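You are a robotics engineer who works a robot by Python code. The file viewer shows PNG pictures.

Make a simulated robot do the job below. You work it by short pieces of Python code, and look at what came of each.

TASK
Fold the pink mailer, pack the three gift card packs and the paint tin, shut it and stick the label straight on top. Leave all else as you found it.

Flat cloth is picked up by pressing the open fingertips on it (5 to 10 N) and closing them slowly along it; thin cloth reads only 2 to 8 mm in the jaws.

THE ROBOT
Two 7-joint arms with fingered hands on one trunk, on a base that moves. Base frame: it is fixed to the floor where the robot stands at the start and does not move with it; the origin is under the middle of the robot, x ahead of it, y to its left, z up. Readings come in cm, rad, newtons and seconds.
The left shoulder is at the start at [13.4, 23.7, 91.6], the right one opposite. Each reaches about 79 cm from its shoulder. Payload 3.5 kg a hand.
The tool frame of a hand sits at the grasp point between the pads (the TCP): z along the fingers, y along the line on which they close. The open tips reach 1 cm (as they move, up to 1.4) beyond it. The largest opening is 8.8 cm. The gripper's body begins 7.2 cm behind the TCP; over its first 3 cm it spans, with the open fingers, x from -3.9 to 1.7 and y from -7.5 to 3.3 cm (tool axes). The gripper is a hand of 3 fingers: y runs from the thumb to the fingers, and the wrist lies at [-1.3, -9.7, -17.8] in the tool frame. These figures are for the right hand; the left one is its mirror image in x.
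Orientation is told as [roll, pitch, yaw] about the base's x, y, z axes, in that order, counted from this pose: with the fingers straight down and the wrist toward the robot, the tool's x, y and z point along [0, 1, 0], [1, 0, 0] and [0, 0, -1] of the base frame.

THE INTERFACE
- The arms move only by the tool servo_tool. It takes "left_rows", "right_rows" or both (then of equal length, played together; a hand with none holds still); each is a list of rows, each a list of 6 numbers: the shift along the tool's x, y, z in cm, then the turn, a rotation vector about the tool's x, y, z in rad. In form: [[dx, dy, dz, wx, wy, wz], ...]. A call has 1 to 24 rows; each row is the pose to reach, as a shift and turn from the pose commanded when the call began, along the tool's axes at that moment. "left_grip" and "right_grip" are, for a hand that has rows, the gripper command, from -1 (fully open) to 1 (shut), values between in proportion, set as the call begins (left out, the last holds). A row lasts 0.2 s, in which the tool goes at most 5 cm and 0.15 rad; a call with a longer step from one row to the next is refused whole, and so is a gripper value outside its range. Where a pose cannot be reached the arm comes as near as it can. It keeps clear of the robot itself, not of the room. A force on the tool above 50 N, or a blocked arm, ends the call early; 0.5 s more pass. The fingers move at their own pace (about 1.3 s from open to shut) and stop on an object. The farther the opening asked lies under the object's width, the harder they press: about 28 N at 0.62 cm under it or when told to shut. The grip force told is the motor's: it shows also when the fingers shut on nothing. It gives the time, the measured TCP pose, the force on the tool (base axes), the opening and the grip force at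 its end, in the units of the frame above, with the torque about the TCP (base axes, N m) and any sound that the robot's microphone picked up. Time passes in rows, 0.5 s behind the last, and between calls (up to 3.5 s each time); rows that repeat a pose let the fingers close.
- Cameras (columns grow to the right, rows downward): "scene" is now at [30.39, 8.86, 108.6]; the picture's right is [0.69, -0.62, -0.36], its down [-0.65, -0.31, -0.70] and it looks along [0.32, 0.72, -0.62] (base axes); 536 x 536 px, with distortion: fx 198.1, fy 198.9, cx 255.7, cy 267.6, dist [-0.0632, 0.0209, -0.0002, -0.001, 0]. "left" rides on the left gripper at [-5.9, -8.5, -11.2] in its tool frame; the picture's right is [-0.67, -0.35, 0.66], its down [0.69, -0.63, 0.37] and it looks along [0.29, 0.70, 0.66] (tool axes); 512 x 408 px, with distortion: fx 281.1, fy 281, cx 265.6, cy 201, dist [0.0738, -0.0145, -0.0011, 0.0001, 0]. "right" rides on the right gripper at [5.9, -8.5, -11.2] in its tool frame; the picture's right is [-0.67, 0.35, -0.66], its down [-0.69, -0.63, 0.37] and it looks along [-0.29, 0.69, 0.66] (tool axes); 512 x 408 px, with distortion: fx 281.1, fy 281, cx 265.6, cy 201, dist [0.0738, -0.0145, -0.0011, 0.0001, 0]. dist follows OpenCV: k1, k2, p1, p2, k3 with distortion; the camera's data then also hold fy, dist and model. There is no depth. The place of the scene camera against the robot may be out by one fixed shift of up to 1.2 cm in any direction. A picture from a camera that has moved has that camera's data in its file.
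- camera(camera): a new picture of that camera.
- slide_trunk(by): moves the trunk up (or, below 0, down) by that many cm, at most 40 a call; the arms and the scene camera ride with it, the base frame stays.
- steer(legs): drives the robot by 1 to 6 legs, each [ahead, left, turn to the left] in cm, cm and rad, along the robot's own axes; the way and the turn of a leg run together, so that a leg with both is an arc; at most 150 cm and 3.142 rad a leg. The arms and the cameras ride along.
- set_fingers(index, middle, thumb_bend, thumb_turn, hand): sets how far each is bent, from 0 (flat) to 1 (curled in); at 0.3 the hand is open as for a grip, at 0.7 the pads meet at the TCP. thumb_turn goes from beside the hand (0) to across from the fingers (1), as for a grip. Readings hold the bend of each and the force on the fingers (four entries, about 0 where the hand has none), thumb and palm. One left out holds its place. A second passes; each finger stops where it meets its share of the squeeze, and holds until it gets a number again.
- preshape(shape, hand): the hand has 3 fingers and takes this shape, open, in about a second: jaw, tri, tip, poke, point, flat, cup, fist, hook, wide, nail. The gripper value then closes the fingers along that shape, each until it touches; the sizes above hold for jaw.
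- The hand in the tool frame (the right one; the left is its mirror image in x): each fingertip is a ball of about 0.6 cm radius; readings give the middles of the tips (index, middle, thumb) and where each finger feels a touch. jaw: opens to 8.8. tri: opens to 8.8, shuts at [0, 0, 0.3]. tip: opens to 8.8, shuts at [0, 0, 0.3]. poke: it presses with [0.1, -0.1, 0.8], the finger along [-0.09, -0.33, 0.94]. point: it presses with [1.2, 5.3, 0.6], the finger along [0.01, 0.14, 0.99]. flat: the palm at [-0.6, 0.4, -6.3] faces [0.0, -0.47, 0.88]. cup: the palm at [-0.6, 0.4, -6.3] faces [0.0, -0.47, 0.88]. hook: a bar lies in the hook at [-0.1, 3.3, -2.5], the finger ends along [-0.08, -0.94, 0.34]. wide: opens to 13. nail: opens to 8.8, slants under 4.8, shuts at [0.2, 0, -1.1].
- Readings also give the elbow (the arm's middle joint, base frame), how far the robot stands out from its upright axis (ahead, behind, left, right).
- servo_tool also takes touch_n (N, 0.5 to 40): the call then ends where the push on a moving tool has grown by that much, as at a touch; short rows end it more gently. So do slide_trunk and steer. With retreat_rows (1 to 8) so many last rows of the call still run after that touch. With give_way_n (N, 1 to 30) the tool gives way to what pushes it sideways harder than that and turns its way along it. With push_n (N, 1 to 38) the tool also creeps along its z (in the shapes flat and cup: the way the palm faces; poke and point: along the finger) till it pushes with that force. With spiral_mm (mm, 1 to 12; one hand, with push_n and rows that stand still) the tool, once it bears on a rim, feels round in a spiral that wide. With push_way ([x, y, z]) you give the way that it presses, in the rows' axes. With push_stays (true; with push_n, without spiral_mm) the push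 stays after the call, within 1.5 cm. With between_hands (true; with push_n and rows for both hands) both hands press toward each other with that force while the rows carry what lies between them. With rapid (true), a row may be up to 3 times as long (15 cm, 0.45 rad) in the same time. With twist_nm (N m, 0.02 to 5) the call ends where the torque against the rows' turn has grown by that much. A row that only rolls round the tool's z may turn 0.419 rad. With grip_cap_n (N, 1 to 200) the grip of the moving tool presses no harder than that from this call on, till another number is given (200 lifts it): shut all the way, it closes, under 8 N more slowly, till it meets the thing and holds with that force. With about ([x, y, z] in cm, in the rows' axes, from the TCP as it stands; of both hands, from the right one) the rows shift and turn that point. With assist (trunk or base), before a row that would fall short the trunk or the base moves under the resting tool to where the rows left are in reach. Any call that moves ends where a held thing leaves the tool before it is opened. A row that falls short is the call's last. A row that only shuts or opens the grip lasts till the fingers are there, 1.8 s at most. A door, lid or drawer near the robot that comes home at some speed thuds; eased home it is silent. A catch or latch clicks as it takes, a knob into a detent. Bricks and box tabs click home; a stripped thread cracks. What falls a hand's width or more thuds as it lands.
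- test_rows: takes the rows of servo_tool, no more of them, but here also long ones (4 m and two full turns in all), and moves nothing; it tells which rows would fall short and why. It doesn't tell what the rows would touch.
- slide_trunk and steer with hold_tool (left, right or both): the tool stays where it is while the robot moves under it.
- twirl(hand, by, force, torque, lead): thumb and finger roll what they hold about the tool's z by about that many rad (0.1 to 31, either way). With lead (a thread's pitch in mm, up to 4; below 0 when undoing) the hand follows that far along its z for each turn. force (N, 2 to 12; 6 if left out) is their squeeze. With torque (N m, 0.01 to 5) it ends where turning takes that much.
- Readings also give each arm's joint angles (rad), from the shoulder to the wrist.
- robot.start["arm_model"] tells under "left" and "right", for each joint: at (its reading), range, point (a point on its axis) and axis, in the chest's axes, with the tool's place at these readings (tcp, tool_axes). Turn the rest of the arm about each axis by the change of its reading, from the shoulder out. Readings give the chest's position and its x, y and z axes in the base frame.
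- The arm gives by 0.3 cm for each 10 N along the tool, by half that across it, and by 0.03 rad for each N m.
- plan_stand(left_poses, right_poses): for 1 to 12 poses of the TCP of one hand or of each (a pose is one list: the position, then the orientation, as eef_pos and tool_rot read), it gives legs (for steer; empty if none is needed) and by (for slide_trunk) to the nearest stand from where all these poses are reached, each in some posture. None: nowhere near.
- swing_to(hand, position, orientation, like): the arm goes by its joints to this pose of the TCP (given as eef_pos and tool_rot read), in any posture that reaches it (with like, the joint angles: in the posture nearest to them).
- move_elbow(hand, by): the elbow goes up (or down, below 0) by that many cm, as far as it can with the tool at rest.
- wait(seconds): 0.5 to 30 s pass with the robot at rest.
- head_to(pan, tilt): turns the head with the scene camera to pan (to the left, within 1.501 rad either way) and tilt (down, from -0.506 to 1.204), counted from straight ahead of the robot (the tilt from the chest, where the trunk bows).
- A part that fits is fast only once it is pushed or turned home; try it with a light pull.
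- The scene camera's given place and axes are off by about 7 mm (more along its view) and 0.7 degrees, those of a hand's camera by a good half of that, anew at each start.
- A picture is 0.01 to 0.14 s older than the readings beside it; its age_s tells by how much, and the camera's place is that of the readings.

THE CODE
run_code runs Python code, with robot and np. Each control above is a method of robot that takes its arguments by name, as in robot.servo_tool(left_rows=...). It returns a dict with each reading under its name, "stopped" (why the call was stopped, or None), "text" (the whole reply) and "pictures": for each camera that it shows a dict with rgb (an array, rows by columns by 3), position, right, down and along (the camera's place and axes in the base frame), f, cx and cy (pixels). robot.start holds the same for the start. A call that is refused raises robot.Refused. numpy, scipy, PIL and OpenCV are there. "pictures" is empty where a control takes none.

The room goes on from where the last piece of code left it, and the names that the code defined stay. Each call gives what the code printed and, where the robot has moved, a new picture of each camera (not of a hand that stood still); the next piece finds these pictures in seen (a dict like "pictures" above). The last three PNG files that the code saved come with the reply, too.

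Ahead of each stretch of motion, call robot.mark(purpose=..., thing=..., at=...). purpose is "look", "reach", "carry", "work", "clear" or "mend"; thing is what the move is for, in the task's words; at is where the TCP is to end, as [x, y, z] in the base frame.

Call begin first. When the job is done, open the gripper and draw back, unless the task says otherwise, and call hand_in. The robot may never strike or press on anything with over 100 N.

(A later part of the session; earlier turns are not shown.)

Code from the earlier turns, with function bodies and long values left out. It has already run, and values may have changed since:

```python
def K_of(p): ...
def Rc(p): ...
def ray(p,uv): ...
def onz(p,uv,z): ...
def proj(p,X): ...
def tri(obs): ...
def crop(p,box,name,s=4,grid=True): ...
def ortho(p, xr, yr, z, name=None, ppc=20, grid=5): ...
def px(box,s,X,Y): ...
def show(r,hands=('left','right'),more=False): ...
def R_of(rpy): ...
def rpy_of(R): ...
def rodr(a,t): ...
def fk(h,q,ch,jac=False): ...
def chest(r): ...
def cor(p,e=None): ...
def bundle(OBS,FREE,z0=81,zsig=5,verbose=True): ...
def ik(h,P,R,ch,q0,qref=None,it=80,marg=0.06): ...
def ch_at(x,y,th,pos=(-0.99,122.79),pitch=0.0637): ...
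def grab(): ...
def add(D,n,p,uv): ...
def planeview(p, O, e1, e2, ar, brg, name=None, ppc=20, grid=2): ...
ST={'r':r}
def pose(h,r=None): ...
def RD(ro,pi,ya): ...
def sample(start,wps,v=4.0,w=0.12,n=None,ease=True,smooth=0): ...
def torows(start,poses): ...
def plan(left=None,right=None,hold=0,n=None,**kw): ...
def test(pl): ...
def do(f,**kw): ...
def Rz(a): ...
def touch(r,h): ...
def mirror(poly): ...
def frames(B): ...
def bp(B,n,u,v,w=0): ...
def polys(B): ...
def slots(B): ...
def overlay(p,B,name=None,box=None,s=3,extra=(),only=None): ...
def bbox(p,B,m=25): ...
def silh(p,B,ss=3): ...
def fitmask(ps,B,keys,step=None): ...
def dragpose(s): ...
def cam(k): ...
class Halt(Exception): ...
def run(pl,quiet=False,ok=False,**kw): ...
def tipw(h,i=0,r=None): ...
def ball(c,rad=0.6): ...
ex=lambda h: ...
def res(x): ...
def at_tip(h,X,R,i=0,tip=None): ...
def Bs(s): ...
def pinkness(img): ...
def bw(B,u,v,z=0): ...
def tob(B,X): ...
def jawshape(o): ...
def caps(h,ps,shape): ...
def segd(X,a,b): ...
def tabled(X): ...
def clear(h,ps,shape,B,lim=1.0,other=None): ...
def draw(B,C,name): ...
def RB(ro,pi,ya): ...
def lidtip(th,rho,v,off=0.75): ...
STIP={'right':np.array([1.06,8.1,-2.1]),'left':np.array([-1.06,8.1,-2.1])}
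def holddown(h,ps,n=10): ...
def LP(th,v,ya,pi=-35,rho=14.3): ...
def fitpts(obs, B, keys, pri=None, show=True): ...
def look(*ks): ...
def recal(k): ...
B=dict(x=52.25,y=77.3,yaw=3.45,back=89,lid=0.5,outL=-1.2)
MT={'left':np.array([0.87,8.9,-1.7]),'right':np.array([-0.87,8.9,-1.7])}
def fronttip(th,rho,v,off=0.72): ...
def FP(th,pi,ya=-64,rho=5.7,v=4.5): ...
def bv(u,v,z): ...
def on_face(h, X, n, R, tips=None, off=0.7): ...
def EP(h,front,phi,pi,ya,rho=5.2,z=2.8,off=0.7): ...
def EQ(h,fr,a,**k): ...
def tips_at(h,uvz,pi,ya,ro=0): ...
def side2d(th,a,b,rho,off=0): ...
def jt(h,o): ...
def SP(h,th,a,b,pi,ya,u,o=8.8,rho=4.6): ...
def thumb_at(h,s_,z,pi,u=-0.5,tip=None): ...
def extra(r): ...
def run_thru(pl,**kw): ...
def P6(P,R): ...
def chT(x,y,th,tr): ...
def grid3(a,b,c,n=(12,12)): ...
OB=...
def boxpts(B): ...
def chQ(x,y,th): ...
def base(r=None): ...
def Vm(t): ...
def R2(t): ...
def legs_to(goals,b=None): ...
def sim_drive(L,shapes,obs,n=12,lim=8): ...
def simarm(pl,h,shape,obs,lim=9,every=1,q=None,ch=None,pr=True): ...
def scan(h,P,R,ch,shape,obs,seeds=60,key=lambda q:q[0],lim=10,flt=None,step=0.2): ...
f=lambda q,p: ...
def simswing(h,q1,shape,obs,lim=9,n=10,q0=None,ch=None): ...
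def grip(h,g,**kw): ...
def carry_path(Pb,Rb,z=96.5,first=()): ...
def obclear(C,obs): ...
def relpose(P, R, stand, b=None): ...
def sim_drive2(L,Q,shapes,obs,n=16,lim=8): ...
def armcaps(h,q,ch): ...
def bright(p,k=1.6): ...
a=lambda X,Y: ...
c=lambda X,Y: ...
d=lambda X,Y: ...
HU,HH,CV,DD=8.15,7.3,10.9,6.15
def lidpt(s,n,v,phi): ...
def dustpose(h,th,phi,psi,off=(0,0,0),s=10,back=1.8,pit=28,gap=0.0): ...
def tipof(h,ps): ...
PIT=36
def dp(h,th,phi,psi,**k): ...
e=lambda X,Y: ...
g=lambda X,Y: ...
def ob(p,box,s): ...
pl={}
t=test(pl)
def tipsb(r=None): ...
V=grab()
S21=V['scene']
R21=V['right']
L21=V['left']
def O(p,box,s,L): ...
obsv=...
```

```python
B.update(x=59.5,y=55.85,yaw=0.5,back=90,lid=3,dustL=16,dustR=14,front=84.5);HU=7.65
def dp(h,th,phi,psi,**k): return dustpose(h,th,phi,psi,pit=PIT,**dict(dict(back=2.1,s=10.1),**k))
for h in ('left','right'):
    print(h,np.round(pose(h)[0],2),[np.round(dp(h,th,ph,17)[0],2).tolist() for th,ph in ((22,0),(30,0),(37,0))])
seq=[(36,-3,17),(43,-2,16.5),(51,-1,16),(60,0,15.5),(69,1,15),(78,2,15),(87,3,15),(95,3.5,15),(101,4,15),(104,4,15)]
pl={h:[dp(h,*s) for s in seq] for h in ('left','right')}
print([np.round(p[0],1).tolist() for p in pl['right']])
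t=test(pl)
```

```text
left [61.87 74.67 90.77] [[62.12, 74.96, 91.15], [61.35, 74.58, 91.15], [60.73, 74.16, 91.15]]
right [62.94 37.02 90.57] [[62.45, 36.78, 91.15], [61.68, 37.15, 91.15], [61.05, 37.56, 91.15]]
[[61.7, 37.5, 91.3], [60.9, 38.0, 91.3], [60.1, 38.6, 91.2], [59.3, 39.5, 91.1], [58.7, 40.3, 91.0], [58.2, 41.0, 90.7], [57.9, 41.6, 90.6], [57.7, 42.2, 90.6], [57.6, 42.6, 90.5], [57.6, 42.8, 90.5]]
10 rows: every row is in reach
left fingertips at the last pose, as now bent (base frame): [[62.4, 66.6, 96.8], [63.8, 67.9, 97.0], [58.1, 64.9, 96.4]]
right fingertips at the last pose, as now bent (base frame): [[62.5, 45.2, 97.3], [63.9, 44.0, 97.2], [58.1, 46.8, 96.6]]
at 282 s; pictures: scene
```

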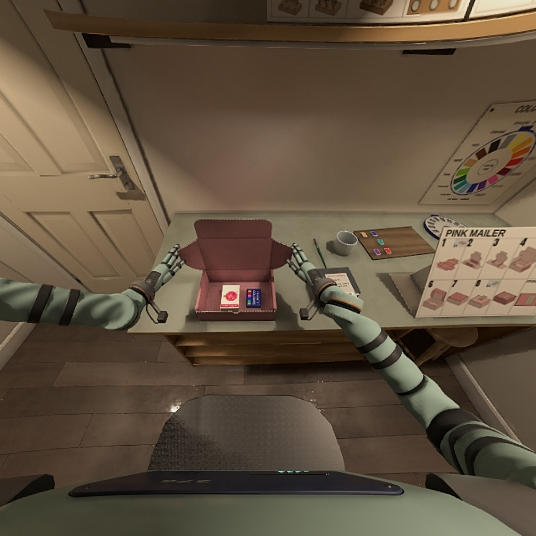

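```python
def dp(h,th,phi,psi,**k): return dustpose(h,th,phi,psi,pit=PIT,**dict(dict(back=2.1,s=9.5 if th<=90-psi-4 else 9.85),**k))
seq=[(36,-4,17),(43,-4,16.5),(51,-3.5,16),(60,-3,15.5),(69,-2,15),(78,-1,15),(87,0,15),(95,0.5,15),(101,1,15),(104,1,15)]
pl={h:[dp(h,*s) for s in seq] for h in ('left','right')}
print([np.round(p[0],1).tolist() for p in pl['right']])
r=run(pl);tipsb()
```

```text
[[61.8, 37.5, 90.8], [61.2, 38.0, 90.8], [60.5, 38.6, 90.8], [59.8, 39.5, 90.8], [59.2, 40.3, 90.7], [58.7, 41.0, 90.7], [58.4, 41.6, 90.6], [58.2, 42.2, 90.6], [58.1, 42.6, 90.5], [58.1, 42.8, 90.5]]
t 284.2 stopped None
left pos [58.17, 68.85, 90.45] rot [0.014, -0.632, -0.264] F [0.7, 2.6, 0.9] open 8.05 gf 0.0 ff [2.9, 0.1, 0.0, 0.0, 0.0, 0.0]
   q [1.168, 1.107, -1.89, 2.176, 2.164, 1.419, -1.436] elbow [38.03, 96.84, 117.42] tips [[-0.87, 7.92, -2.0], [0.84, 8.88, -1.54], [-3.4, 4.82, -3.8]] T [-0.21, -0.03, 0.15]
right pos [58.1, 43.11, 90.73] rot [-0.009, -0.63, 0.273] F [1.0, -2.2, 0.3] open 8.05 gf 0.0 ff [2.7, 0.0, 0.1, 0.1, 0.1, 0.0]
   q [0.094, 0.297, -0.539, 2.087, -0.063, -0.894, 0.791] elbow [18.38, 20.35, 92.1] tips [[0.89, 8.11, -2.13], [-0.91, 8.87, -1.61], [3.41, 4.76, -3.96]] T [0.18, 0.0, -0.15]
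  | left joints allow a turn about the tool's z of: [4.887, -4.538] | right joints allow a turn about the tool's z of: [0.524, -3.491]
   miss left [ 0.296  0.002 -0.079] 0.7
   miss right [-0.001  0.284  0.201] 0.5
left index [ 3.56 10.74 16.46] touch [[4.09, 10.2, 16.68], None, None]
right index [  3.37 -10.46  16.95] touch [[3.81, -10.02, 17.23], None, None]
at 284 s; pictures: scene, right, left
```

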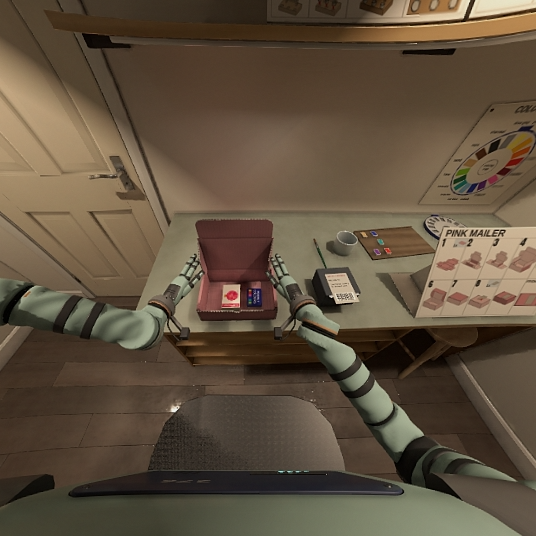

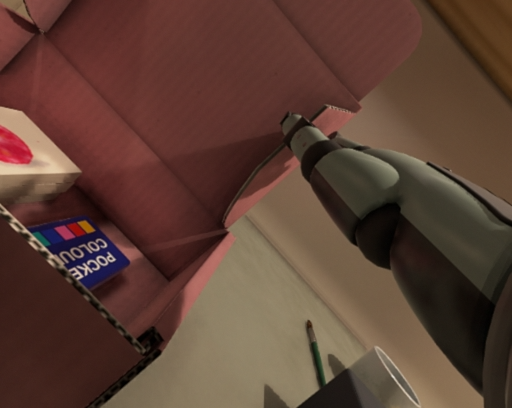

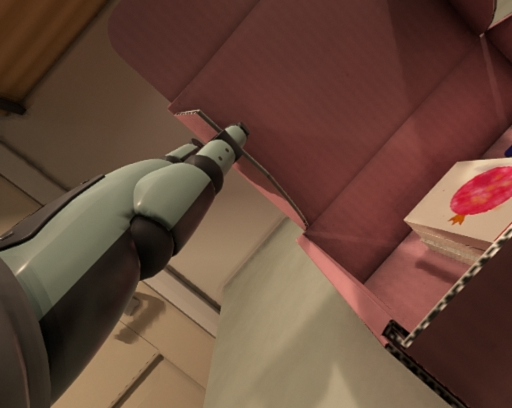

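```python
V=grab();S22=V['scene'];R22=V['right'];L22=V['left']
def rot_about_hinge(X,dphi,hu=7.8,hh=7.3):
    b=tob(B,X);du,dh=b[0]-hu,b[2]-hh;p=np.radians(dphi)
    return bw(B,hu+du*np.cos(p)-dh*np.sin(p),b[1],hh+du*np.sin(p)+dh*np.cos(p))
pl={}
for h in ('left','right'):
    P,R=pose(h);T=P+R@STIP[h]
    pl[h]=[(P+rot_about_hinge(T,a)-T,R) for a in (2.5,7,12,17,22,27,32,37,41,43)]
print([np.round(tob(B,tipof('right',p)),1).tolist() for p in pl['right']])
bb=dict(B,lid=41,dustL=103,dustR=103)
for h in pl: print(clear(h,pl[h][-1],'flat',bb,2.0))
t=test(pl);assert 'every row' in t['text']
r=run(pl);tipsb()
```

```text
[[2.9, -10.3, 16.7], [2.2, -10.3, 16.3], [1.4, -10.3, 15.8], [0.7, -10.3, 15.2], [0.1, -10.3, 14.5], [-0.5, -10.3, 13.8], [-1.1, -10.3, 13.1], [-1.6, -10.3, 12.3], [-1.9, -10.3, 11.6], [-2.0, -10.3, 11.3]]
[('idx1', 'dustL', 1.3), ('idx2', 'dustL', 0.2), ('mid2', 'dustL', 1.5), ('thumb1', 'front', 1.8), ('thumb2', 'dustL', 1.1)]
[('idx1', 'dustR', 1.2), ('idx2', 'dustR', 0.0), ('mid2', 'dustR', 1.3), ('thumb2', 'dustR', 1.4)]
10 rows: every row is in reach
left fingertips at the last pose, as now bent (base frame): [[57.6, 66.4, 91.3], [59.0, 67.9, 91.6], [53.4, 65.0, 91.0]]
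right fingertips at the last pose, as now bent (base frame): [[57.6, 45.5, 91.3], [59.1, 43.9, 91.5], [53.3, 46.7, 90.9]]
t 287.0 stopped None
left pos [52.76, 68.74, 84.97] rot [0.022, -0.631, -0.275] F [-0.8, -0.1, -1.0] open 0.03 gf 0.2 ff [0.0, 0.1, 0.0, 0.1, 0.1, 0.0]
   q [0.986, 1.023, -1.939, 2.133, 1.929, 1.56, -1.47] elbow [36.73, 96.59, 112.38] tips [[-1.02, 8.18, -2.23], [0.85, 8.67, -1.29], [-3.4, 4.82, -3.8]] T [-0.02, 0.01, -0.02]
right pos [52.74, 43.06, 85.0] rot [-0.016, -0.631, 0.285] F [-0.7, -0.3, 0.2] open 8.05 gf 0.0 ff [0.1, 0.1, 0.1, 0.1, 0.0, 0.2]
   q [-0.124, 0.278, -0.583, 2.044, -0.339, -0.646, 0.808] elbow [11.55, 20.58, 92.55] tips [[0.89, 8.01, -2.01], [-0.91, 8.87, -1.61], [3.41, 4.76, -3.96]] T [0.0, -0.01, 0.0]
  | left joints allow a turn about the tool's z of: [2.269, -4.189] | right joints allow a turn about the tool's z of: [0.349, -2.618]
   miss left [-0.164 -0.064 -0.103] 0.5
   miss right [ 0.002 -0.003 -0.101] 0.6
left index [-1.84 10.44 11.31] touch []
right index [ -2.03 -10.4   11.07] touch []
at 287 s; pictures: scene, right, left
```

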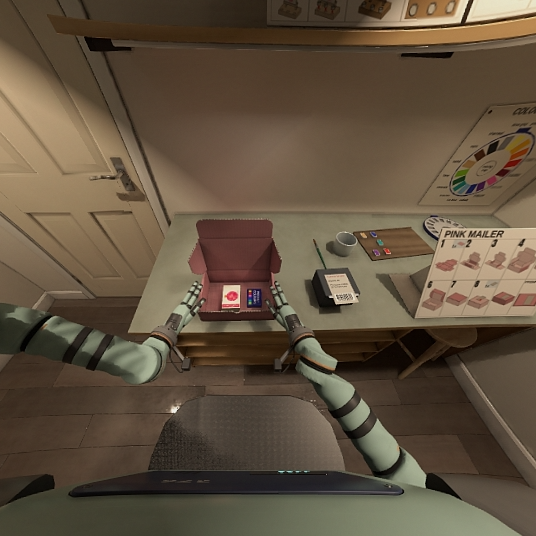

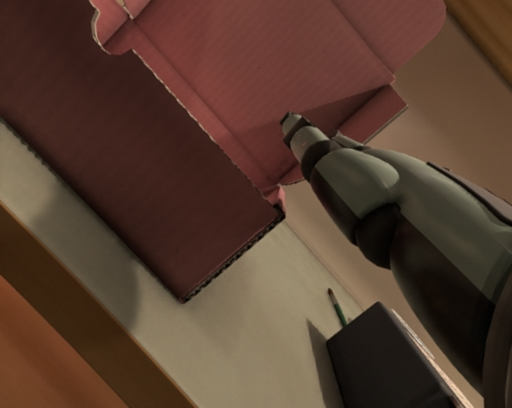

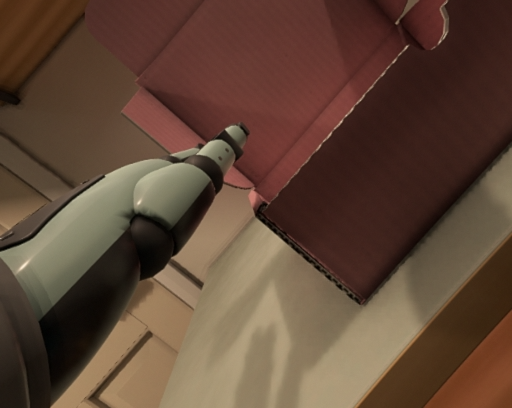

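```python
V=grab();S23=V['scene'];R23=V['right'];L23=V['left']
B.update(dustL=73,dustR=73,lid=2,back=89)
on2=['base','front','back','lid','tuck','dustL','dustR']
overlay(bright(R23,1.9),B,'a.png',(80,0,460,320),2.8,only=on2)
overlay(bright(L23,1.9),B,'b.png',(70,0,460,320),2.8,only=on2)
overlay(bright(S23,1.4),B,'c.png',(180,208,300,330),8,only=on2)
```

```text
at 287 s; pictures: a.png, b.png, c.png
```

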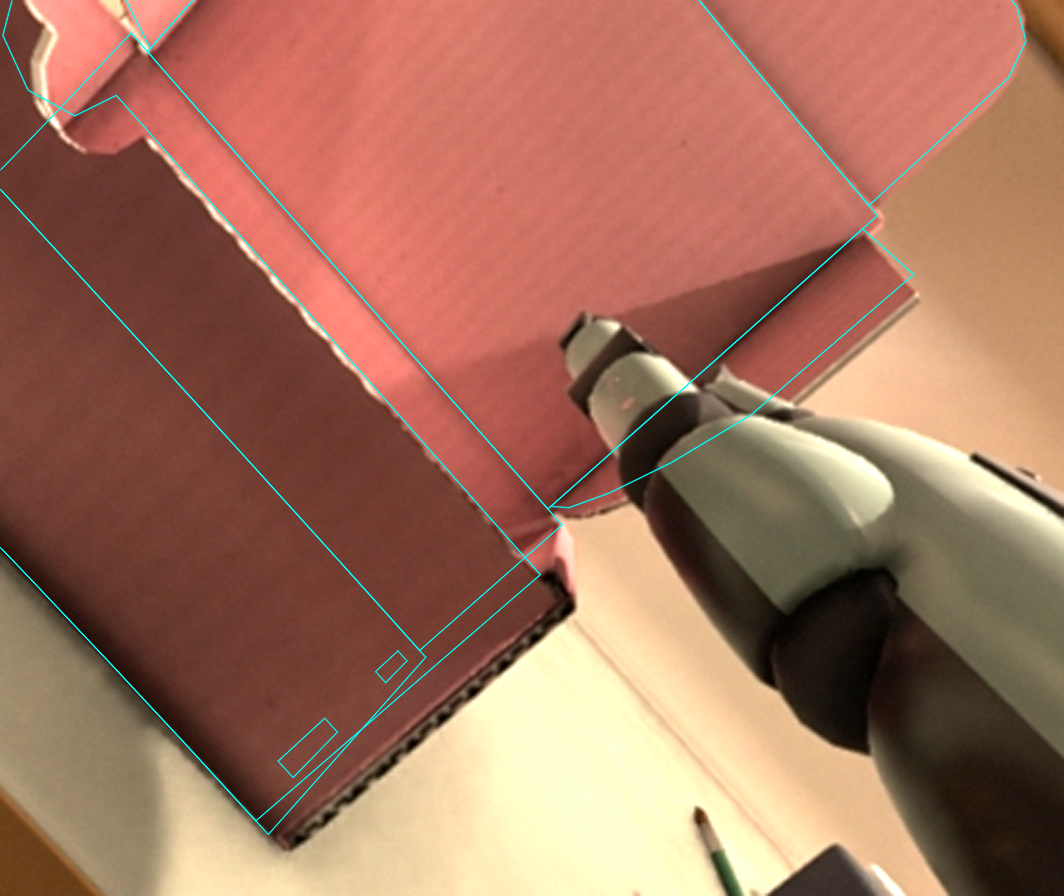

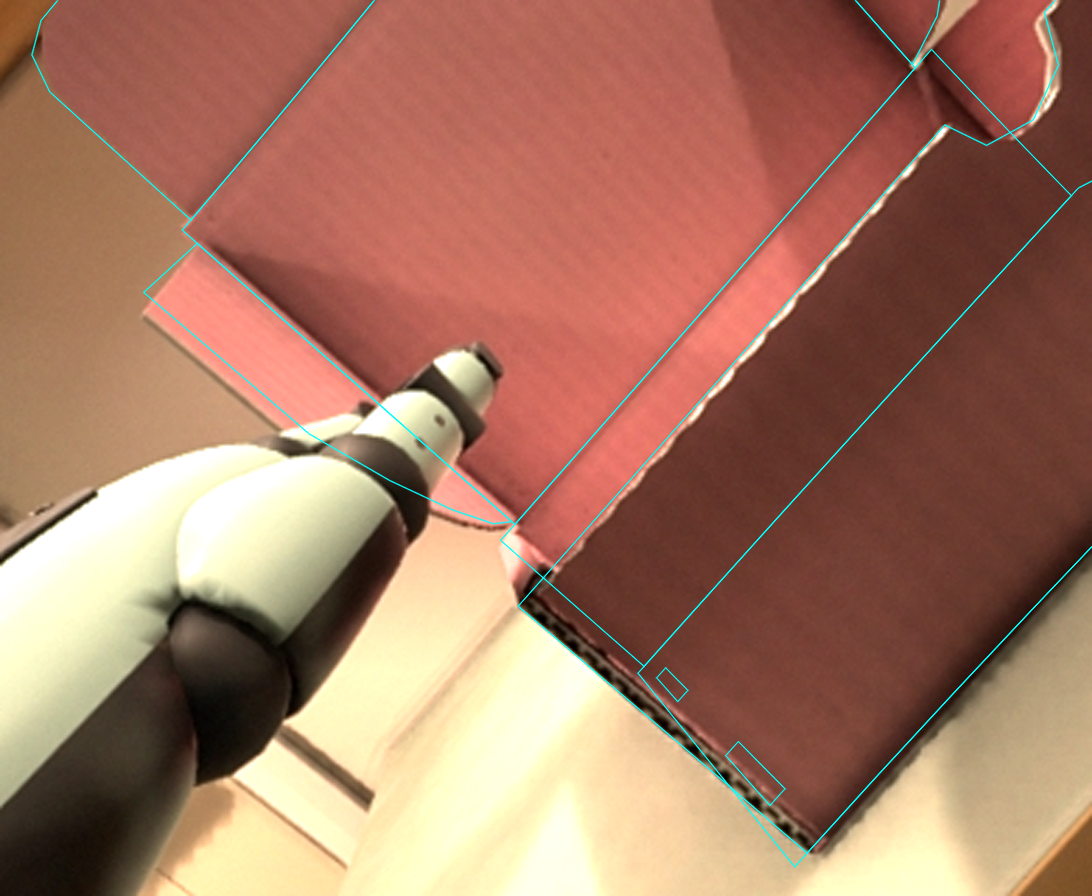

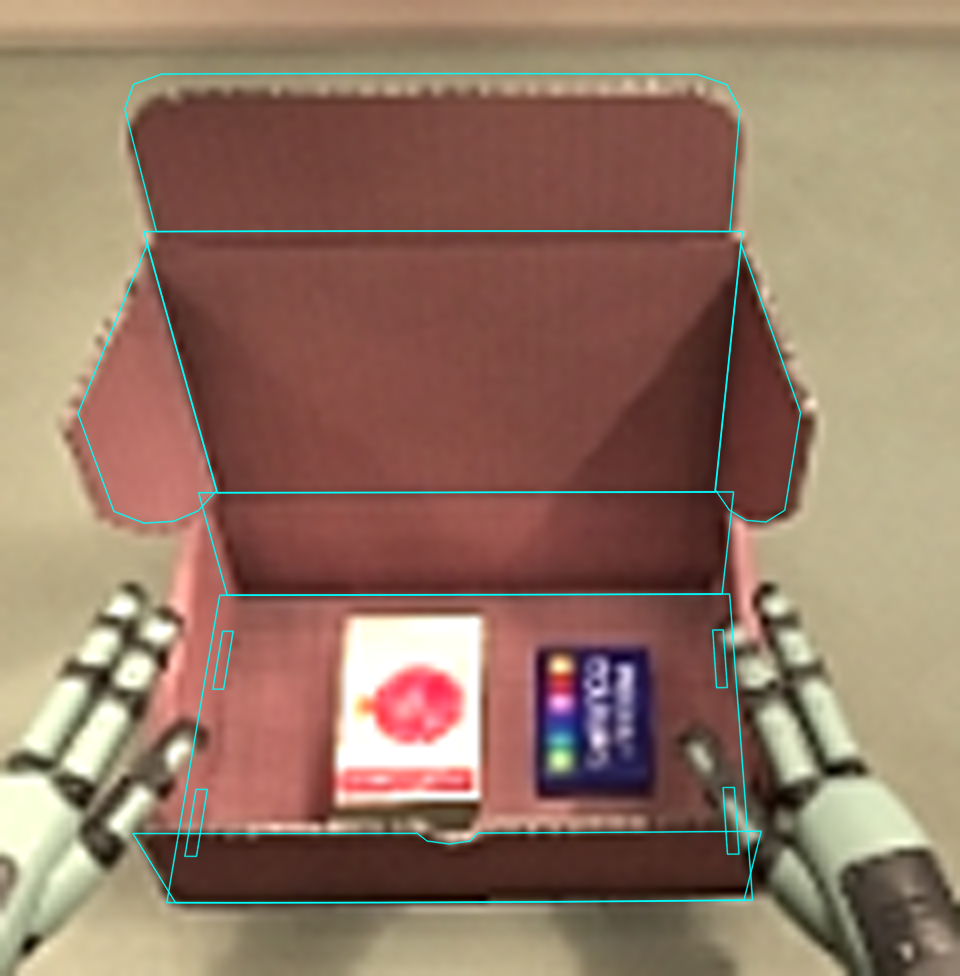

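```python
obsv=O(R23,(80,0),2.8,[(918,298,'dustR',(26.9,-17.05)),(866,237,'lid',(29.2,-10.85)),(555,514,'lid',(14.95,-10.95)),(288,850,'base',(-7.82,-11.95)),(575,606,'outR',(-7.82,-19.15)),(147,140,'front',(-14.95,-1.1))])+\
 O(L23,(70,0),2.8,[(143,316,'dustL',(26.9,17.05)),(198,250,'lid',(29.2,10.85)),(516,524,'lid',(14.95,10.95)),(815,855,'base',(-7.82,11.95)),(519,606,'outL',(-7.82,19.15)),(946,127,'front',(-14.95,1.1))])+\
 O(S23,(180,208),8,[(172,905,'base',(-7.8,11.9)),(757,903,'base',(-7.8,-11.9)),(150,243,'lid',(29.8,10.7)),(740,238,'lid',(29.8,-10.7)),(65,425,'dustL',(26.9,17.05)),(815,415,'dustR',(26.9,-17.05)),(440,92,'tuck',(36.6,0))])
B1=fitpts(obsv,B,['x','y','yaw','back','lid','dustL','dustR','front','tuck'],pri={'tuck':3})
B.update(B1)
def lp(s,n,v,b=None):
    b=b or B;return bp(b,'lid',14.9+s,v,n)
print(np.round(tob(B,lp(14.9,0,0)),2),np.round(tob(B,lp(14.9,1,0)),2),np.round(tob(B,bp(B,'tuck',36.6,0)),2))
```

```text
{'x': 59.58, 'y': 55.53, 'yaw': 1.3, 'back': 85.74, 'lid': 8.34, 'outL': 90, 'front': 88.05, 'efL': 90, 'ebL': 90, 'strL': 90, 'inL': 90, 'efR': 90, 'ebR': 90, 'outR': 90, 'strR': 90, 'inR': 90, 'dustL': 65.34, 'dustR': 70.44, 'tuck': 1.13} 
 resid [-1.1  0.7  0.8 -0.1  0.4  0.6 -0.   0.7 -0.8 -1.4  1.8 -2.3 -0.3 -0.2 -0.8 -2.7 -0.8 -0.1 -0.8  1.2 -0.2 -2.1 -0.6 -2.4  0.5  0.5  1.2 -1.  -0.4 -0.4  1.5
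 -0.5  0.1 -0.8 -0.   0.3 -0.9 -0.3]
[ 7.1  -0.   22.12] [ 6.1  -0.   22.05] [ 6.48  0.   28.89]
at 287 s; pictures: none, as the robot has not moved
```

```python
B.update(yaw=1.1,y=55.6,dustL=66,dustR=70)
KU,KH,PH0=7.1,22.1,4.5
RT=RB(0,9,6);RS=RB(0,-40,-12)
def tuckpose(tau,gap=0,back=2.3,v=-4,du=0):
    a=np.radians(PH0+tau);f=np.array([np.cos(np.radians(45)),-np.sin(np.radians(45))]);nn=np.array([-f[1],f[0]])
    dr=np.array([-np.sin(a),np.cos(a)]);K=np.array([KU+du,KH])
    if PH0+tau<=45: X=K+6.8*dr+(0.72+gap)*nn+back*f
    else: X=K+(6.8-back)*dr+(0.72+gap)*np.array([np.cos(a),np.sin(a)])
    return at_tip('right',bw(B,X[0],v,X[1]),RT,tip=MT['right'])
def mt(h,u,v,z,R): return at_tip(h,bw(B,u,v,z),R,tip=MT[h])
sup=mt('left',6.55,5.5,18.4,RS)
W=dict(right=[mt('right',-3,-9,20,RB(0,-24,13)),mt('right',1.5,-5,31.5,RB(0,0,8)),mt('right',6.3,-4,31.3,RT),tuckpose(0,gap=0.6)],left=[mt('left',-1.5,8.5,15,RB(0,-38,-14)),mt('left',2.5,5.8,18.2,RS),sup])
pl=plan(**W,v=3.5,w=0.11,smooth=1)
for a_,b_ in zip(pl['left'],pl['right']): print(np.round(tob(B,a_[0]+a_[1]@MT['left']),1),np.round(tob(B,b_[0]+b_[1]@MT['right']),1),clear('left',a_,'flat',B,1.0),clear('right',b_,'flat',B,1.0,other=caps('left',a_,'flat')))
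obs=dict(OB,box=boxpts(B))
Q={h:simarm(pl,h,'flat',OB,every=3,lim=5) for h in pl};t=test(pl)
taus=[0,8,18,30,42,55,68,80,91,100]
simarm({'right':[tuckpose(x) for x in taus]},'right','flat',OB,q=Q['right'],every=3,lim=5)
for x in taus:
    bb=dict(B,tuck=x);print(x,clear('right',tuckpose(x),'flat',bb,1.0,other=caps('left',sup,'flat')),clear('left',sup,'flat',bb,1.5))
```

```text
[-0.6 11.7 11.9] [ -1.3 -11.1  13.1] [] []
[-0.8 10.8 12.7] [ -1.8 -10.4  15.3] [] []
[-1.1  9.9 13.7] [-2.4 -9.6 17.9] [] []
[-1.2  8.9 14.6] [-2.5 -8.8 20.4] [] []
[-0.8  8.2 15.4] [-1.8 -8.  22.8] [] []
[ 0.   7.5 16.2] [-0.8 -7.2 25.2] [] []
[ 1.   6.8 17. ] [ 0.1 -6.3 27.6] [] []
[ 2.   6.3 17.7] [ 1.2 -5.5 29.8] [] []
[ 3.1  5.9 18.1] [ 2.9 -4.8 31.1] [] []
[ 4.4  5.7 18.3] [ 5.5 -4.3 30.7] [] []
[ 5.7  5.6 18.4] [ 7.7 -4.  29.5] [] [('idx2', 'tuck', 0.6), ('mid2', 'tuck', 0.6)]
[ 6.5  5.5 18.4] [ 9.1 -4.  28.2] [('mid2', 'lid', 0.3)] [('idx2', 'tuck', 0.5), ('mid2', 'tuck', 0.8)]
0 [52.6 68.1 85.5] err 0.0 q [ 0.99  1.   -1.93  2.14  1.94  1.58 -1.5 ] elb [ 37.  96. 112.] {}
3 [52.2 65.  88.1] err 0.0 q [ 0.99  0.94 -1.87  2.21  1.94  1.73 -1.65] elb [ 38.  95. 111.] {}
6 [54.5 62.8 90.3] err 0.0 q [ 1.04  0.88 -1.8   2.2   2.02  1.77 -1.71] elb [ 39.  93. 111.] {}
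9 [58.1 61.6 91.5] err 0.0 q [ 1.11  0.85 -1.76  2.12  2.13  1.71 -1.68] elb [ 41.  92. 113.] {}
11 [60.2 61.5 91.6] err 0.0 q [ 1.13  0.85 -1.74  2.07  2.2   1.63 -1.63] elb [ 41.  91. 113.] {}
0 [52.1 43.5 86.9] err 0.0 q [-0.1   0.28 -0.6   2.12 -0.24 -0.79  0.79] elb [12. 21. 92.] {}
3 [49.8 45.8 95.6] err 0.0 q [ 0.    0.04 -0.59  2.39  0.14 -1.54  0.71] elb [15. 28. 91.] {}
6 [ 51.2  48.5 104.9] err 0.2 q [ 0.44 -0.34 -0.41  2.3   0.57 -2.54  1.06] elb [27. 40. 96.] {}
9 [ 56.1  51.1 110.5] err 13.4 q [ 0.99 -0.34  0.16  1.95  0.58 -2.8   1.14] elb [ 38.  41. 105.] {}
11 [ 59.7  51.5 108.2] err 3.8 q [ 0.97 -0.34  0.04  1.73  0.86 -2.8   1.37] elb [ 37.  42. 105.] {}
12 rows: every row is in reach
left fingertips at the last pose, as now bent (base frame): [[64.9, 59.6, 98.7], [66.2, 61.2, 98.3], [60.8, 57.9, 97.8]]
right fingertips at the last pose, as now bent (base frame): [[67.8, 53.4, 109.0], [68.8, 51.7, 108.4], [64.5, 55.5, 111.4]]
0 [ 59.3  51.5 107.7] err 3.9 q [ 0.95 -0.34  0.02  1.75  0.86 -2.8   1.38] elb [ 37.  41. 104.] {}
3 [ 55.9  51.4 106.6] err 7.4 q [ 0.82 -0.34 -0.03  1.9   0.76 -2.8   1.32] elb [ 35.  41. 102.] {}
6 [ 53.6  51.4 104.1] err 6.2 q [ 0.67 -0.34 -0.17  1.97  0.77 -2.8   1.35] elb [32. 40. 99.] {}
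9 [ 53.1  51.4 101.7] err 2.6 q [ 0.6  -0.34 -0.27  1.97  0.85 -2.8   1.42] elb [30. 40. 98.] {}
0 [('idx1', 'tuck', 1.0), ('idx2', 'tuck', -0.2), ('mid1', 'tuck', 0.7), ('mid2', 'tuck', 0.1)] [('mid2', 'lid', 0.3)]
8 [('idx1', 'tuck', 0.9), ('idx2', 'tuck', -0.2), ('mid1', 'tuck', 0.7), ('mid2', 'tuck', 0.1)] [('mid2', 'lid', 0.3)]
18 [('idx1', 'tuck', 0.9), ('idx2', 'tuck', -0.2), ('mid1', 'tuck', 0.6), ('mid2', 'tuck', 0.1)] [('mid2', 'lid', 0.3)]
30 [('idx1', 'tuck', 0.9), ('idx2', 'tuck', -0.2), ('mid1', 'tuck', 0.6), ('mid2', 'tuck', 0.1)] [('mid2', 'lid', 0.3)]
42 [('idx1', 'tuck', 0.9), ('idx2', 'tuck', -0.2), ('mid1', 'tuck', 0.6), ('mid2', 'tuck', -0.0)] [('mid2', 'lid', 0.3)]
55 [('idx2', 'tuck', 0.0), ('mid2', 'tuck', 0.0)] [('mid2', 'lid', 0.3)]
68 [('idx2', 'tuck', 0.3), ('mid2', 'tuck', 0.0)] [('mid2', 'lid', 0.3)]
80 [('idx2', 'tuck', 0.5), ('mid2', 'tuck', 0.0)] [('mid2', 'lid', 0.3)]
91 [('idx2', 'tuck', 0.6), ('mid2', 'tuck', 0.0)] [('mid2', 'lid', 0.3)]
100 [('idx2', 'tuck', 0.8), ('mid2', 'tuck', 0.0)] [('mid2', 'lid', 0.3)]
at 287 s; pictures: scene
```

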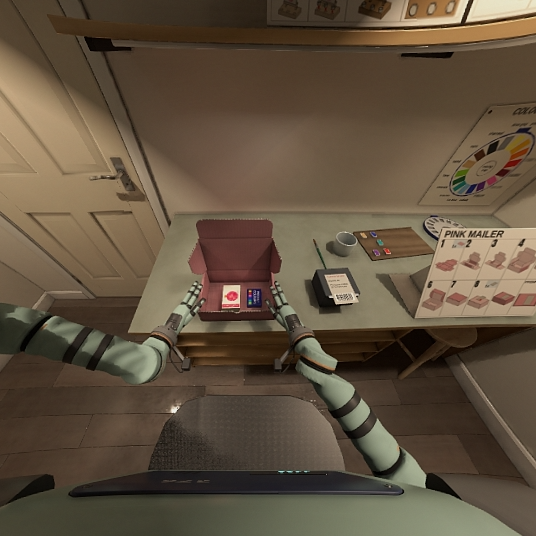

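```python
RT=RB(0,4,22)
def fingeraxis(h,R,i):
    m=1 if h=='right' else -1
    a,b=((0.85*m,5.8,-3.9),(1.06*m,8.1,-2.1)) if i==0 else ((-0.95*m,6.2,-3.9),(-0.87*m,8.9,-1.6))
    d=R@(np.array(b)-a);return d/np.linalg.norm(d)
fi=Rz(-B['yaw'])@fingeraxis('right',RT,0);sl=np.degrees(np.arctan2(-fi[2],fi[0]));print('index slope in u-h',sl,fi)
dm=Rz(-B['yaw'])@RT@(MT['right']-STIP['right']);print('middle rel index',dm)
def tuckpose(tau,gap=0,back=1.7,v=-3,du=0):
    a=np.radians(PH0+tau);f=np.array([np.cos(np.radians(sl)),-np.sin(np.radians(sl))]);nn=np.array([-f[1],f[0]])
    dr=np.array([-np.sin(a),np.cos(a)]);no=np.array([np.cos(a),np.sin(a)]);K=np.array([KU+du,KH])
    if PH0+tau<=90-sl: X=K+6.8*dr+(0.72+gap)*nn+back*f
    else:
        X=K+(6.8-back)*dr+(0.72+gap)*no
        X=X+max(0,-dm[[0,2]]@no)*no
    return at_tip('right',bw(B,X[0],v,X[1]),RT,tip=STIP['right'])
def it(h,u,v,z,R): return at_tip(h,bw(B,u,v,z),R,tip=STIP[h])
W=dict(right=[it('right',-2,-11,20,RB(0,-24,20)),it('right',1.5,-7,31.5,RB(0,-2,22)),it('right',6.0,-4,31.3,RT),tuckpose(0,gap=0.6)],left=[mt('left',-1.5,9,15,RB(0,-38,-14)),mt('left',2.5,6.5,18.2,RS),mt('left',6.55,6.2,18.4,RS)])
sup=W['left'][-1]
pl=plan(**W,v=3.5,w=0.11,smooth=1)
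for a_,b_ in zip(pl['left'],pl['right']): print(np.round(tob(B,b_[0]+b_[1]@STIP['right']),1),clear('left',a_,'flat',B,1.0),clear('right',b_,'flat',B,1.0,other=caps('left',a_,'flat')))
Q={h:simarm(pl,h,'flat',OB,every=3,lim=5) for h in ['right']}
fold=[tuckpose(x) for x in taus]
t=test({'right':pl['right']+fold,'left':pl['left']+[sup]*len(fold)})
for x in taus:
    bb=dict(B,tuck=x);print(x,clear('right',tuckpose(x),'flat',bb,1.0,other=caps('left',sup,'flat')),clear('left',sup,'flat',bb,1.5))
```

```text
index slope in u-h 45.35089298528315 [ 0.66   0.344 -0.668]
middle rel index [ 1.437 -1.501 -0.455]
[ -2.2 -10.2  13.1] [] []
[ -2.1 -10.5  15.6] [] []
[ -1.9 -10.7  18.6] [] []
[ -1.4 -10.3  21.4] [] []
[-0.7 -9.6 24.1] [] []
[ 0.2 -8.6 26.7] [] []
[ 1.  -7.7 29.2] [] []
[ 2.5 -6.4 30.9] [] []
[ 4.9 -4.9 30.9] [] [('mid2', 'tuck', 0.9)]
[ 7.2 -3.6 29.8] [] [('idx2', 'tuck', 0.5)]
[ 8.7 -3.  28.6] [('mid2', 'lid', 0.3)] [('idx1', 'tuck', 0.9), ('idx2', 'tuck', 0.7)]
0 [52.6 42.7 87.1] err 0.0 q [-0.08  0.33 -0.59  2.13 -0.18 -0.79  0.79] elb [13. 19. 92.] {}
3 [52.4 41.8 96.7] err 0.0 q [ 0.19  0.35 -0.45  2.4   0.56 -1.59  0.82] elb [22. 19. 93.] {}
6 [ 53.9  43.9 106.5] err 0.0 q [ 0.65  0.03 -0.23  2.29  1.43 -2.8   1.43] elb [34. 30. 97.] {}
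9 [ 59.7  47.9 108.6] err 0.0 q [ 0.96  0.1  -0.27  1.88  1.59 -2.78  1.56] elb [ 41.  30. 104.] {}
10 [ 61.2  48.6 107.3] err 0.0 q [ 0.94  0.04 -0.24  1.81  1.38 -2.63  1.36] elb [ 41.  31. 104.] {}
21 rows: every row is in reach
left fingertips at the last pose, as now bent (base frame): [[64.9, 60.3, 98.7], [66.2, 61.9, 98.3], [60.8, 58.6, 97.8]]
right fingertips at the last pose, as now bent (base frame): [[61.4, 52.4, 102.6], [62.9, 51.1, 102.0], [57.5, 53.4, 104.7]]
0 [('idx1', 'tuck', 0.5), ('idx2', 'tuck', 0.0), ('mid1', 'tuck', 0.6), ('mid2', 'tuck', 0.7)] [('mid2', 'lid', 0.3)]
8 [('idx1', 'tuck', 0.5), ('idx2', 'tuck', -0.0), ('mid1', 'tuck', 0.6), ('mid2', 'tuck', 0.7)] [('mid2', 'lid', 0.3)]
18 [('idx1', 'tuck', 0.4), ('idx2', 'tuck', -0.0), ('mid1', 'tuck', 0.6), ('mid2', 'tuck', 0.7)] [('mid2', 'lid', 0.3)]
30 [('idx1', 'tuck', 0.4), ('idx2', 'tuck', -0.0), ('mid1', 'tuck', 0.5), ('mid2', 'tuck', 0.7)] [('mid2', 'lid', 0.3)]
42 [('idx1', 'tuck', 0.4), ('idx2', 'tuck', -0.0), ('mid1', 'tuck', 0.6), ('mid2', 'tuck', 0.6)] [('mid2', 'lid', 0.3)]
55 [('idx1', 'tuck', 0.8), ('idx2', 'tuck', 0.0), ('mid1', 'tuck', 1.0), ('mid2', 'tuck', 0.3)] [('mid2', 'lid', 0.3)]
68 [('idx2', 'tuck', 0.1), ('mid2', 'tuck', -0.0)] [('mid2', 'lid', 0.3)]
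80 [('idx2', 'tuck', 0.3), ('mid2', 'tuck', -0.0)] [('mid2', 'lid', 0.3)]
91 [('idx2', 'tuck', 0.6), ('mid2', 'tuck', -0.0)] [('mid2', 'lid', 0.3)]
100 [('idx2', 'tuck', 0.8), ('mid2', 'tuck', 0.0)] [('mid2', 'lid', 0.3)]
at 287 s; pictures: scene
```

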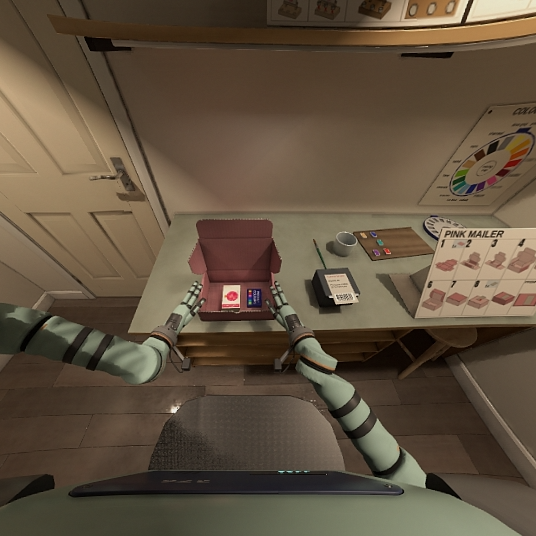

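```python
ch=chest(ST['r'])
Hh=it('right',2.5,-6.3,31.6,RB(0,0,22))
S=scan('right',Hh[0],Hh[1],ch,'flat',OB,seeds=80,flt=lambda q,p:q[5]<0 and p[3][2]>108,step=0.25,key=lambda q:q[0])
def pinchR(h,th,pit):
    m=1 if h=='right' else -1;t=np.radians(th);p=np.radians(pit)
    z=np.array([np.sin(t)*np.cos(p),m*np.cos(t)*np.cos(p),-np.sin(p)]);y=np.array([-np.cos(t),m*np.sin(t),0]);x=np.cross(y,z)
    return Rz(B['yaw'])@np.c_[x,y,z]
def pinchpose(h,th,phi,pit,d=4.9,s=9.5,backoff=0,hu=8.1):
    m=1 if h=='right' else -1;t=np.radians(th);p=np.radians(phi);n=d*np.sin(t);R=pinchR(h,th,pit)
    return (bw(B,hu-s*np.sin(p)-n*np.cos(p),-m*(CV+d*np.cos(t)),HH+s*np.cos(p)-n*np.sin(p))-backoff*R[:,2],R)
for h in ('right','left'):
  for a in ((70,4,20),(97,42,0)):
    ps=pinchpose(h,*a);print(h,a,np.round(ps[0],1));scan(h,ps[0],ps[1],ch,3,OB,seeds=40,flt=lambda q,p:p[3][2]>100,step=0.5)
```

```text
q [ 1.    0.48 -0.48  2.16  1.74 -2.52  1.74] elb [ 42.  20. 108.] {}
  q [ 1.09  0.64 -0.61  2.16  1.69 -2.25  1.7 ] elb [ 43.  16. 112.] {}
  q [ 1.42  0.93 -1.03  2.18  1.61 -1.71  1.65] elb [ 43.  12. 123.] {}
  q [ 1.95  1.04 -1.66  2.19  1.52 -1.16  1.66] elb [ 40.  13. 136.] {}
  q [ 2.17  1.   -1.91  2.18  1.48 -0.95  1.67] elb [ 39.  16. 140.] {}
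  q [ 2.5   0.82 -2.32  2.17  1.35 -0.55  1.77] elb [ 36.  22. 147.] {}
right (70, 4, 20) [62.7 43.1 96.7]
  q [ 0.46  0.72 -0.56  1.89 -1.93  0.62  1.07] elb [ 29.  10. 101.] {}
  q [ 0.88  1.05 -1.2   1.91  1.02 -0.03 -1.2 ] elb [ 35.   6. 112.] {}
  q [ 0.92  1.06 -1.25  1.91 -0.79 -0.02  0.63] elb [ 35.   6. 113.] {}
  q [ 1.14  1.09 -1.54  1.91 -1.39 -0.23  1.43] elb [ 38.   6. 117.] {}
  q [ 1.73  0.89 -2.35  1.9  -1.09 -0.86  1.83] elb [ 44.  14. 128.] {}
right (97, 42, 0) [57.9 45.3 91.4]
  q [ 1.21  0.66 -2.05  1.92 -0.4  -1.64  1.18] elb [ 43.  17. 112.] {}
left (70, 4, 20) [62.2 68.2 96.7]
  q [ 0.27  0.78 -0.31  1.91 -1.75  0.76  0.8 ] elb [ 25.  96. 100.] {}
  q [ 0.57  1.17 -0.87  1.92 -0.86  0.22  0.48] elb [ 29. 101. 111.] {}
  q [ 1.08  1.3  -1.55  1.94 -1.94 -0.33  2.02] elb [ 34. 101. 120.] {}
  q [ 1.25  1.29 -1.78  1.93  1.18  0.45 -1.44] elb [ 35. 100. 122.] {}
  q [ 1.55  1.21 -2.18  1.93 -1.47 -0.69  1.92] elb [ 38.  97. 126.] {}
left (97, 42, 0) [57.5 65.9 91.4]
  q [ 0.35  0.89 -1.08  2.    1.7   0.78 -2.94] elb [ 25.  97. 102.] {}
  q [ 0.88  0.97 -1.73  2.01 -0.76 -1.32  1.  ] elb [ 36.  96. 110.] {}
  q [ 1.28  0.81 -2.24  2.   -0.42 -1.78  1.4 ] elb [ 43.  90. 115.] {}
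at 287 s; pictures: none, as the robot has not moved
```

```python
q1,ep,er,p=ik('right',Hh[0],Hh[1],ch,np.array([1.36,0.88,-0.95,2.17,1.62,-1.8,1.66]));print(q1,p[3])
obs=dict(OB,box=boxpts(B))
mn=simswing('right',q1,'flat',obs,lim=5)
q0=np.array(ST['r']['right_joint angles'])
for s in np.linspace(0,1,6):
    P,R,_=fk('right',q0+(q1-q0)*s,ch);print(np.round(tob(B,P+R@STIP['right']),1),clear('right',(P,R),'flat',B,1.0,other=caps('left',pose('left'),'flat')))
```

```text
[ 1.353  0.892 -0.948  2.174  1.623 -1.799  1.657] [ 42.969  12.438 121.359]
0.0 [52.5 43.  85.1] [ -1. -36.  16.] elb [11. 21. 92.] {'box': (2.4, 'palm')}
0.1 [54.6 45.  87.5] [  6. -35.  15.] elb [16. 19. 92.] {'box': (2.4, 'mid2')}
0.2 [56.  46.9 89.9] [ 11. -33.  16.] elb [21. 18. 93.] {'box': (3.1, 'mid1')}
0.3 [57.  48.5 92.3] [ 14. -30.  17.] elb [25. 16. 95.] {'box': (2.5, 'mid2')}
0.4 [57.5 49.6 94.6] [ 15. -26.  19.] elb [30. 15. 97.] {'box': (1.6, 'mid2')}
0.5 [57.6 50.1 96.8] [ 15. -21.  22.] elb [ 33.  15. 100.] {'box': (1.0, 'mid2')}
0.6 [57.5 50.2 99.1] [ 14. -17.  24.] elb [ 37.  14. 104.] {'box': (0.8, 'mid2')}
0.7 [ 57.1  49.6 101.5] [ 11. -12.  25.] elb [ 39.  13. 108.] {'box': (0.8, 'mid2')}
0.8 [ 56.7  48.5 104. ] [ 8. -8. 26.] elb [ 41.  13. 112.] {'box': (0.9, 'mid2')}
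0.9 [ 56.   47.  106.8] [ 4. -4. 25.] elb [ 42.  13. 117.] {'box': (1.3, 'mid2')}
1.0 [ 55.2  45.2 109.8] [-0.  0. 23.] elb [ 43.  12. 121.] {'box': (2.8, 'mid2')}
[ -2.5 -10.   11.3] []
[ 1.5 -6.6 15.9] []
[ 3.6 -3.6 19.9] []
[ 4.1 -2.2 23.4] [('mid2', 'lid', 0.9), ('mid2', 'tuck', 0.8)]
[ 3.7 -3.1 27. ] [('mid2', 'tuck', 0.9)]
[ 2.5 -6.3 31.6] []
at 287 s; pictures: none, as the robot has not moved
```

```python
Hh=it('right',-1.0,-7.3,31.4,RB(0,-2,22))
q1,ep,er,p=ik('right',Hh[0],Hh[1],ch,q1);print(q1,p[3],ep)
mn=simswing('right',q1,'flat',obs,lim=3,n=5)
assert mn>2 and ep<0.1
robot.mark(purpose='reach',thing='pink mailer',at=[float(v) for v in tuckpose(0)[0]])
r=do('swing_to',hand='right',position=[float(v) for v in Hh[0]],orientation=[float(v) for v in rpy_of(Hh[1])],like=[float(v) for v in q1]);show(r,('right',),True)
W=dict(right=[it('right',5.6,-4.3,31.3,RT),tuckpose(0,gap=0.6)],left=[mt('left',-1,8.5,15,RB(0,-38,-14)),mt('left',2.5,6.5,18.2,RS),sup])
pl=plan(**W,v=2.6,w=0.11,smooth=1)
for a_,b_ in zip(pl['left'],pl['right']): print(np.round(tob(B,b_[0]+b_[1]@STIP['right']),1),clear('left',a_,'flat',B,1.0),clear('right',b_,'flat',B,1.0,other=caps('left',a_,'flat')))
r=run(pl);tipsb()
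```

```text
[ 1.327  0.956 -0.952  2.341  1.596 -1.817  1.771] [ 41.859  10.729 121.458] 0.0003561654066795997
0.0 [52.5 43.  85.1] [ -1. -36.  16.] elb [11. 21. 92.] {'box': (2.4, 'palm')}
0.2 [55.7 46.9 90.9] [ 12. -34.  15.] elb [21. 17. 93.] {}
0.4 [56.3 49.6 96.1] [ 17. -27.  19.] elb [29. 15. 98.] {'box': (2.7, 'mid2')}
0.6 [ 55.3  50.1 100.5] [ 16. -19.  24.] elb [ 36.  13. 104.] {'box': (2.8, 'mid2')}
0.8 [ 53.7  48.1 104.7] [ 9. -9. 26.] elb [ 40.  12. 113.] {}
1.0 [ 51.8  44.2 109.3] [ 0. -2. 23.] elb [ 42.  11. 121.] {}
t 289.3 stopped None
right pos [51.77, 44.1, 109.35] rot [0.0, -0.034, 0.401] F [0.3, -0.2, 1.0] open 8.05 gf 0.0 ff [0.0, 0.0, 0.0, 0.1, 0.1, 0.1]
   q [1.325, 0.949, -0.941, 2.356, 1.604, -1.843, 1.796] elbow [41.96, 10.73, 121.14] tips [[0.89, 8.01, -2.01], [-0.91, 8.87, -1.61], [3.41, 4.76, -3.96]] T [0.0, 0.0, 0.0]
[ 0.1 -6.9 31.5] [] []
[ 1.7 -6.1 31.4] [] []
[ 3.4 -5.3 31.4] [] []
[ 5.1 -4.5 31. ] [] [('mid2', 'tuck', 1.0)]
[ 6.6 -3.9 30.3] [] [('idx2', 'tuck', 0.8)]
[ 7.8 -3.4 29.3] [] [('idx2', 'tuck', 0.6)]
[ 8.7 -3.  28.6] [('mid2', 'lid', 0.3)] [('idx1', 'tuck', 0.9), ('idx2', 'tuck', 0.7)]
t 291.1 stopped None
left pos [60.21, 62.08, 91.9] rot [0.0, -0.69, -0.202] F [0.1, 0.9, -0.6] open 0.03 gf 0.1 ff [0.0, 0.0, 0.1, 0.0, 0.0, 0.0]
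   q [1.143, 0.88, -1.754, 2.101, 2.196, 1.63, -1.634] elbow [41.42, 92.08, 114.04] tips [[-1.02, 8.18, -2.23], [0.88, 8.68, -1.32], [-3.4, 4.82, -3.8]] T [0.01, 0.01, 0.0]
right pos [61.22, 48.77, 107.31] rot [-0.002, 0.07, 0.407] F [-0.2, -0.3, -0.5] open 8.05 gf 0.0 ff [0.0, 0.0, 0.1, 0.1, 0.0, 0.0]
   q [1.37, 0.703, -0.984, 1.857, 1.574, -1.758, 1.487] elbow [45.53, 17.33, 119.82] tips [[0.89, 8.01, -2.01], [-0.91, 8.87, -1.61], [3.41, 4.76, -3.96]] T [-0.03, 0.0, 0.01]
  | left joints allow a turn about the tool's z of: [4.712, -4.014] | right joints allow a turn about the tool's z of: [1.745, -2.094]
   miss left [-0.013 -0.073  0.253] 0.8
   miss right [ 0.035  0.205 -0.027] 0.3
left index [ 5.3   4.4  18.56] touch []
right index [ 8.7  -2.96 28.48] touch []
at 291 s; pictures: scene, right, left
```

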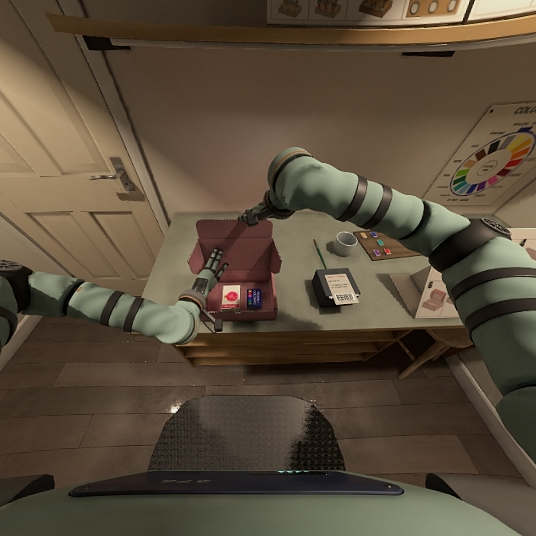

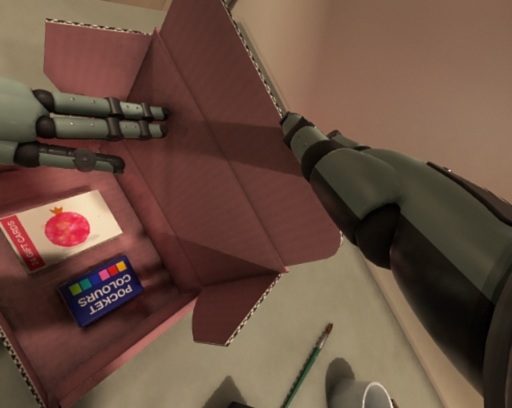

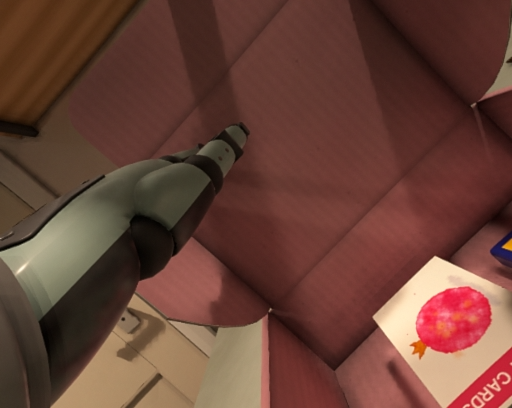

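```python
V=grab();S24=V['scene'];R24=V['right'];L24=V['left']
overlay(bright(R24,1.8),B,'a.png',(0,0,380,408),2.6,only=on2)
```

```text
at 291 s; pictures: a.png
```

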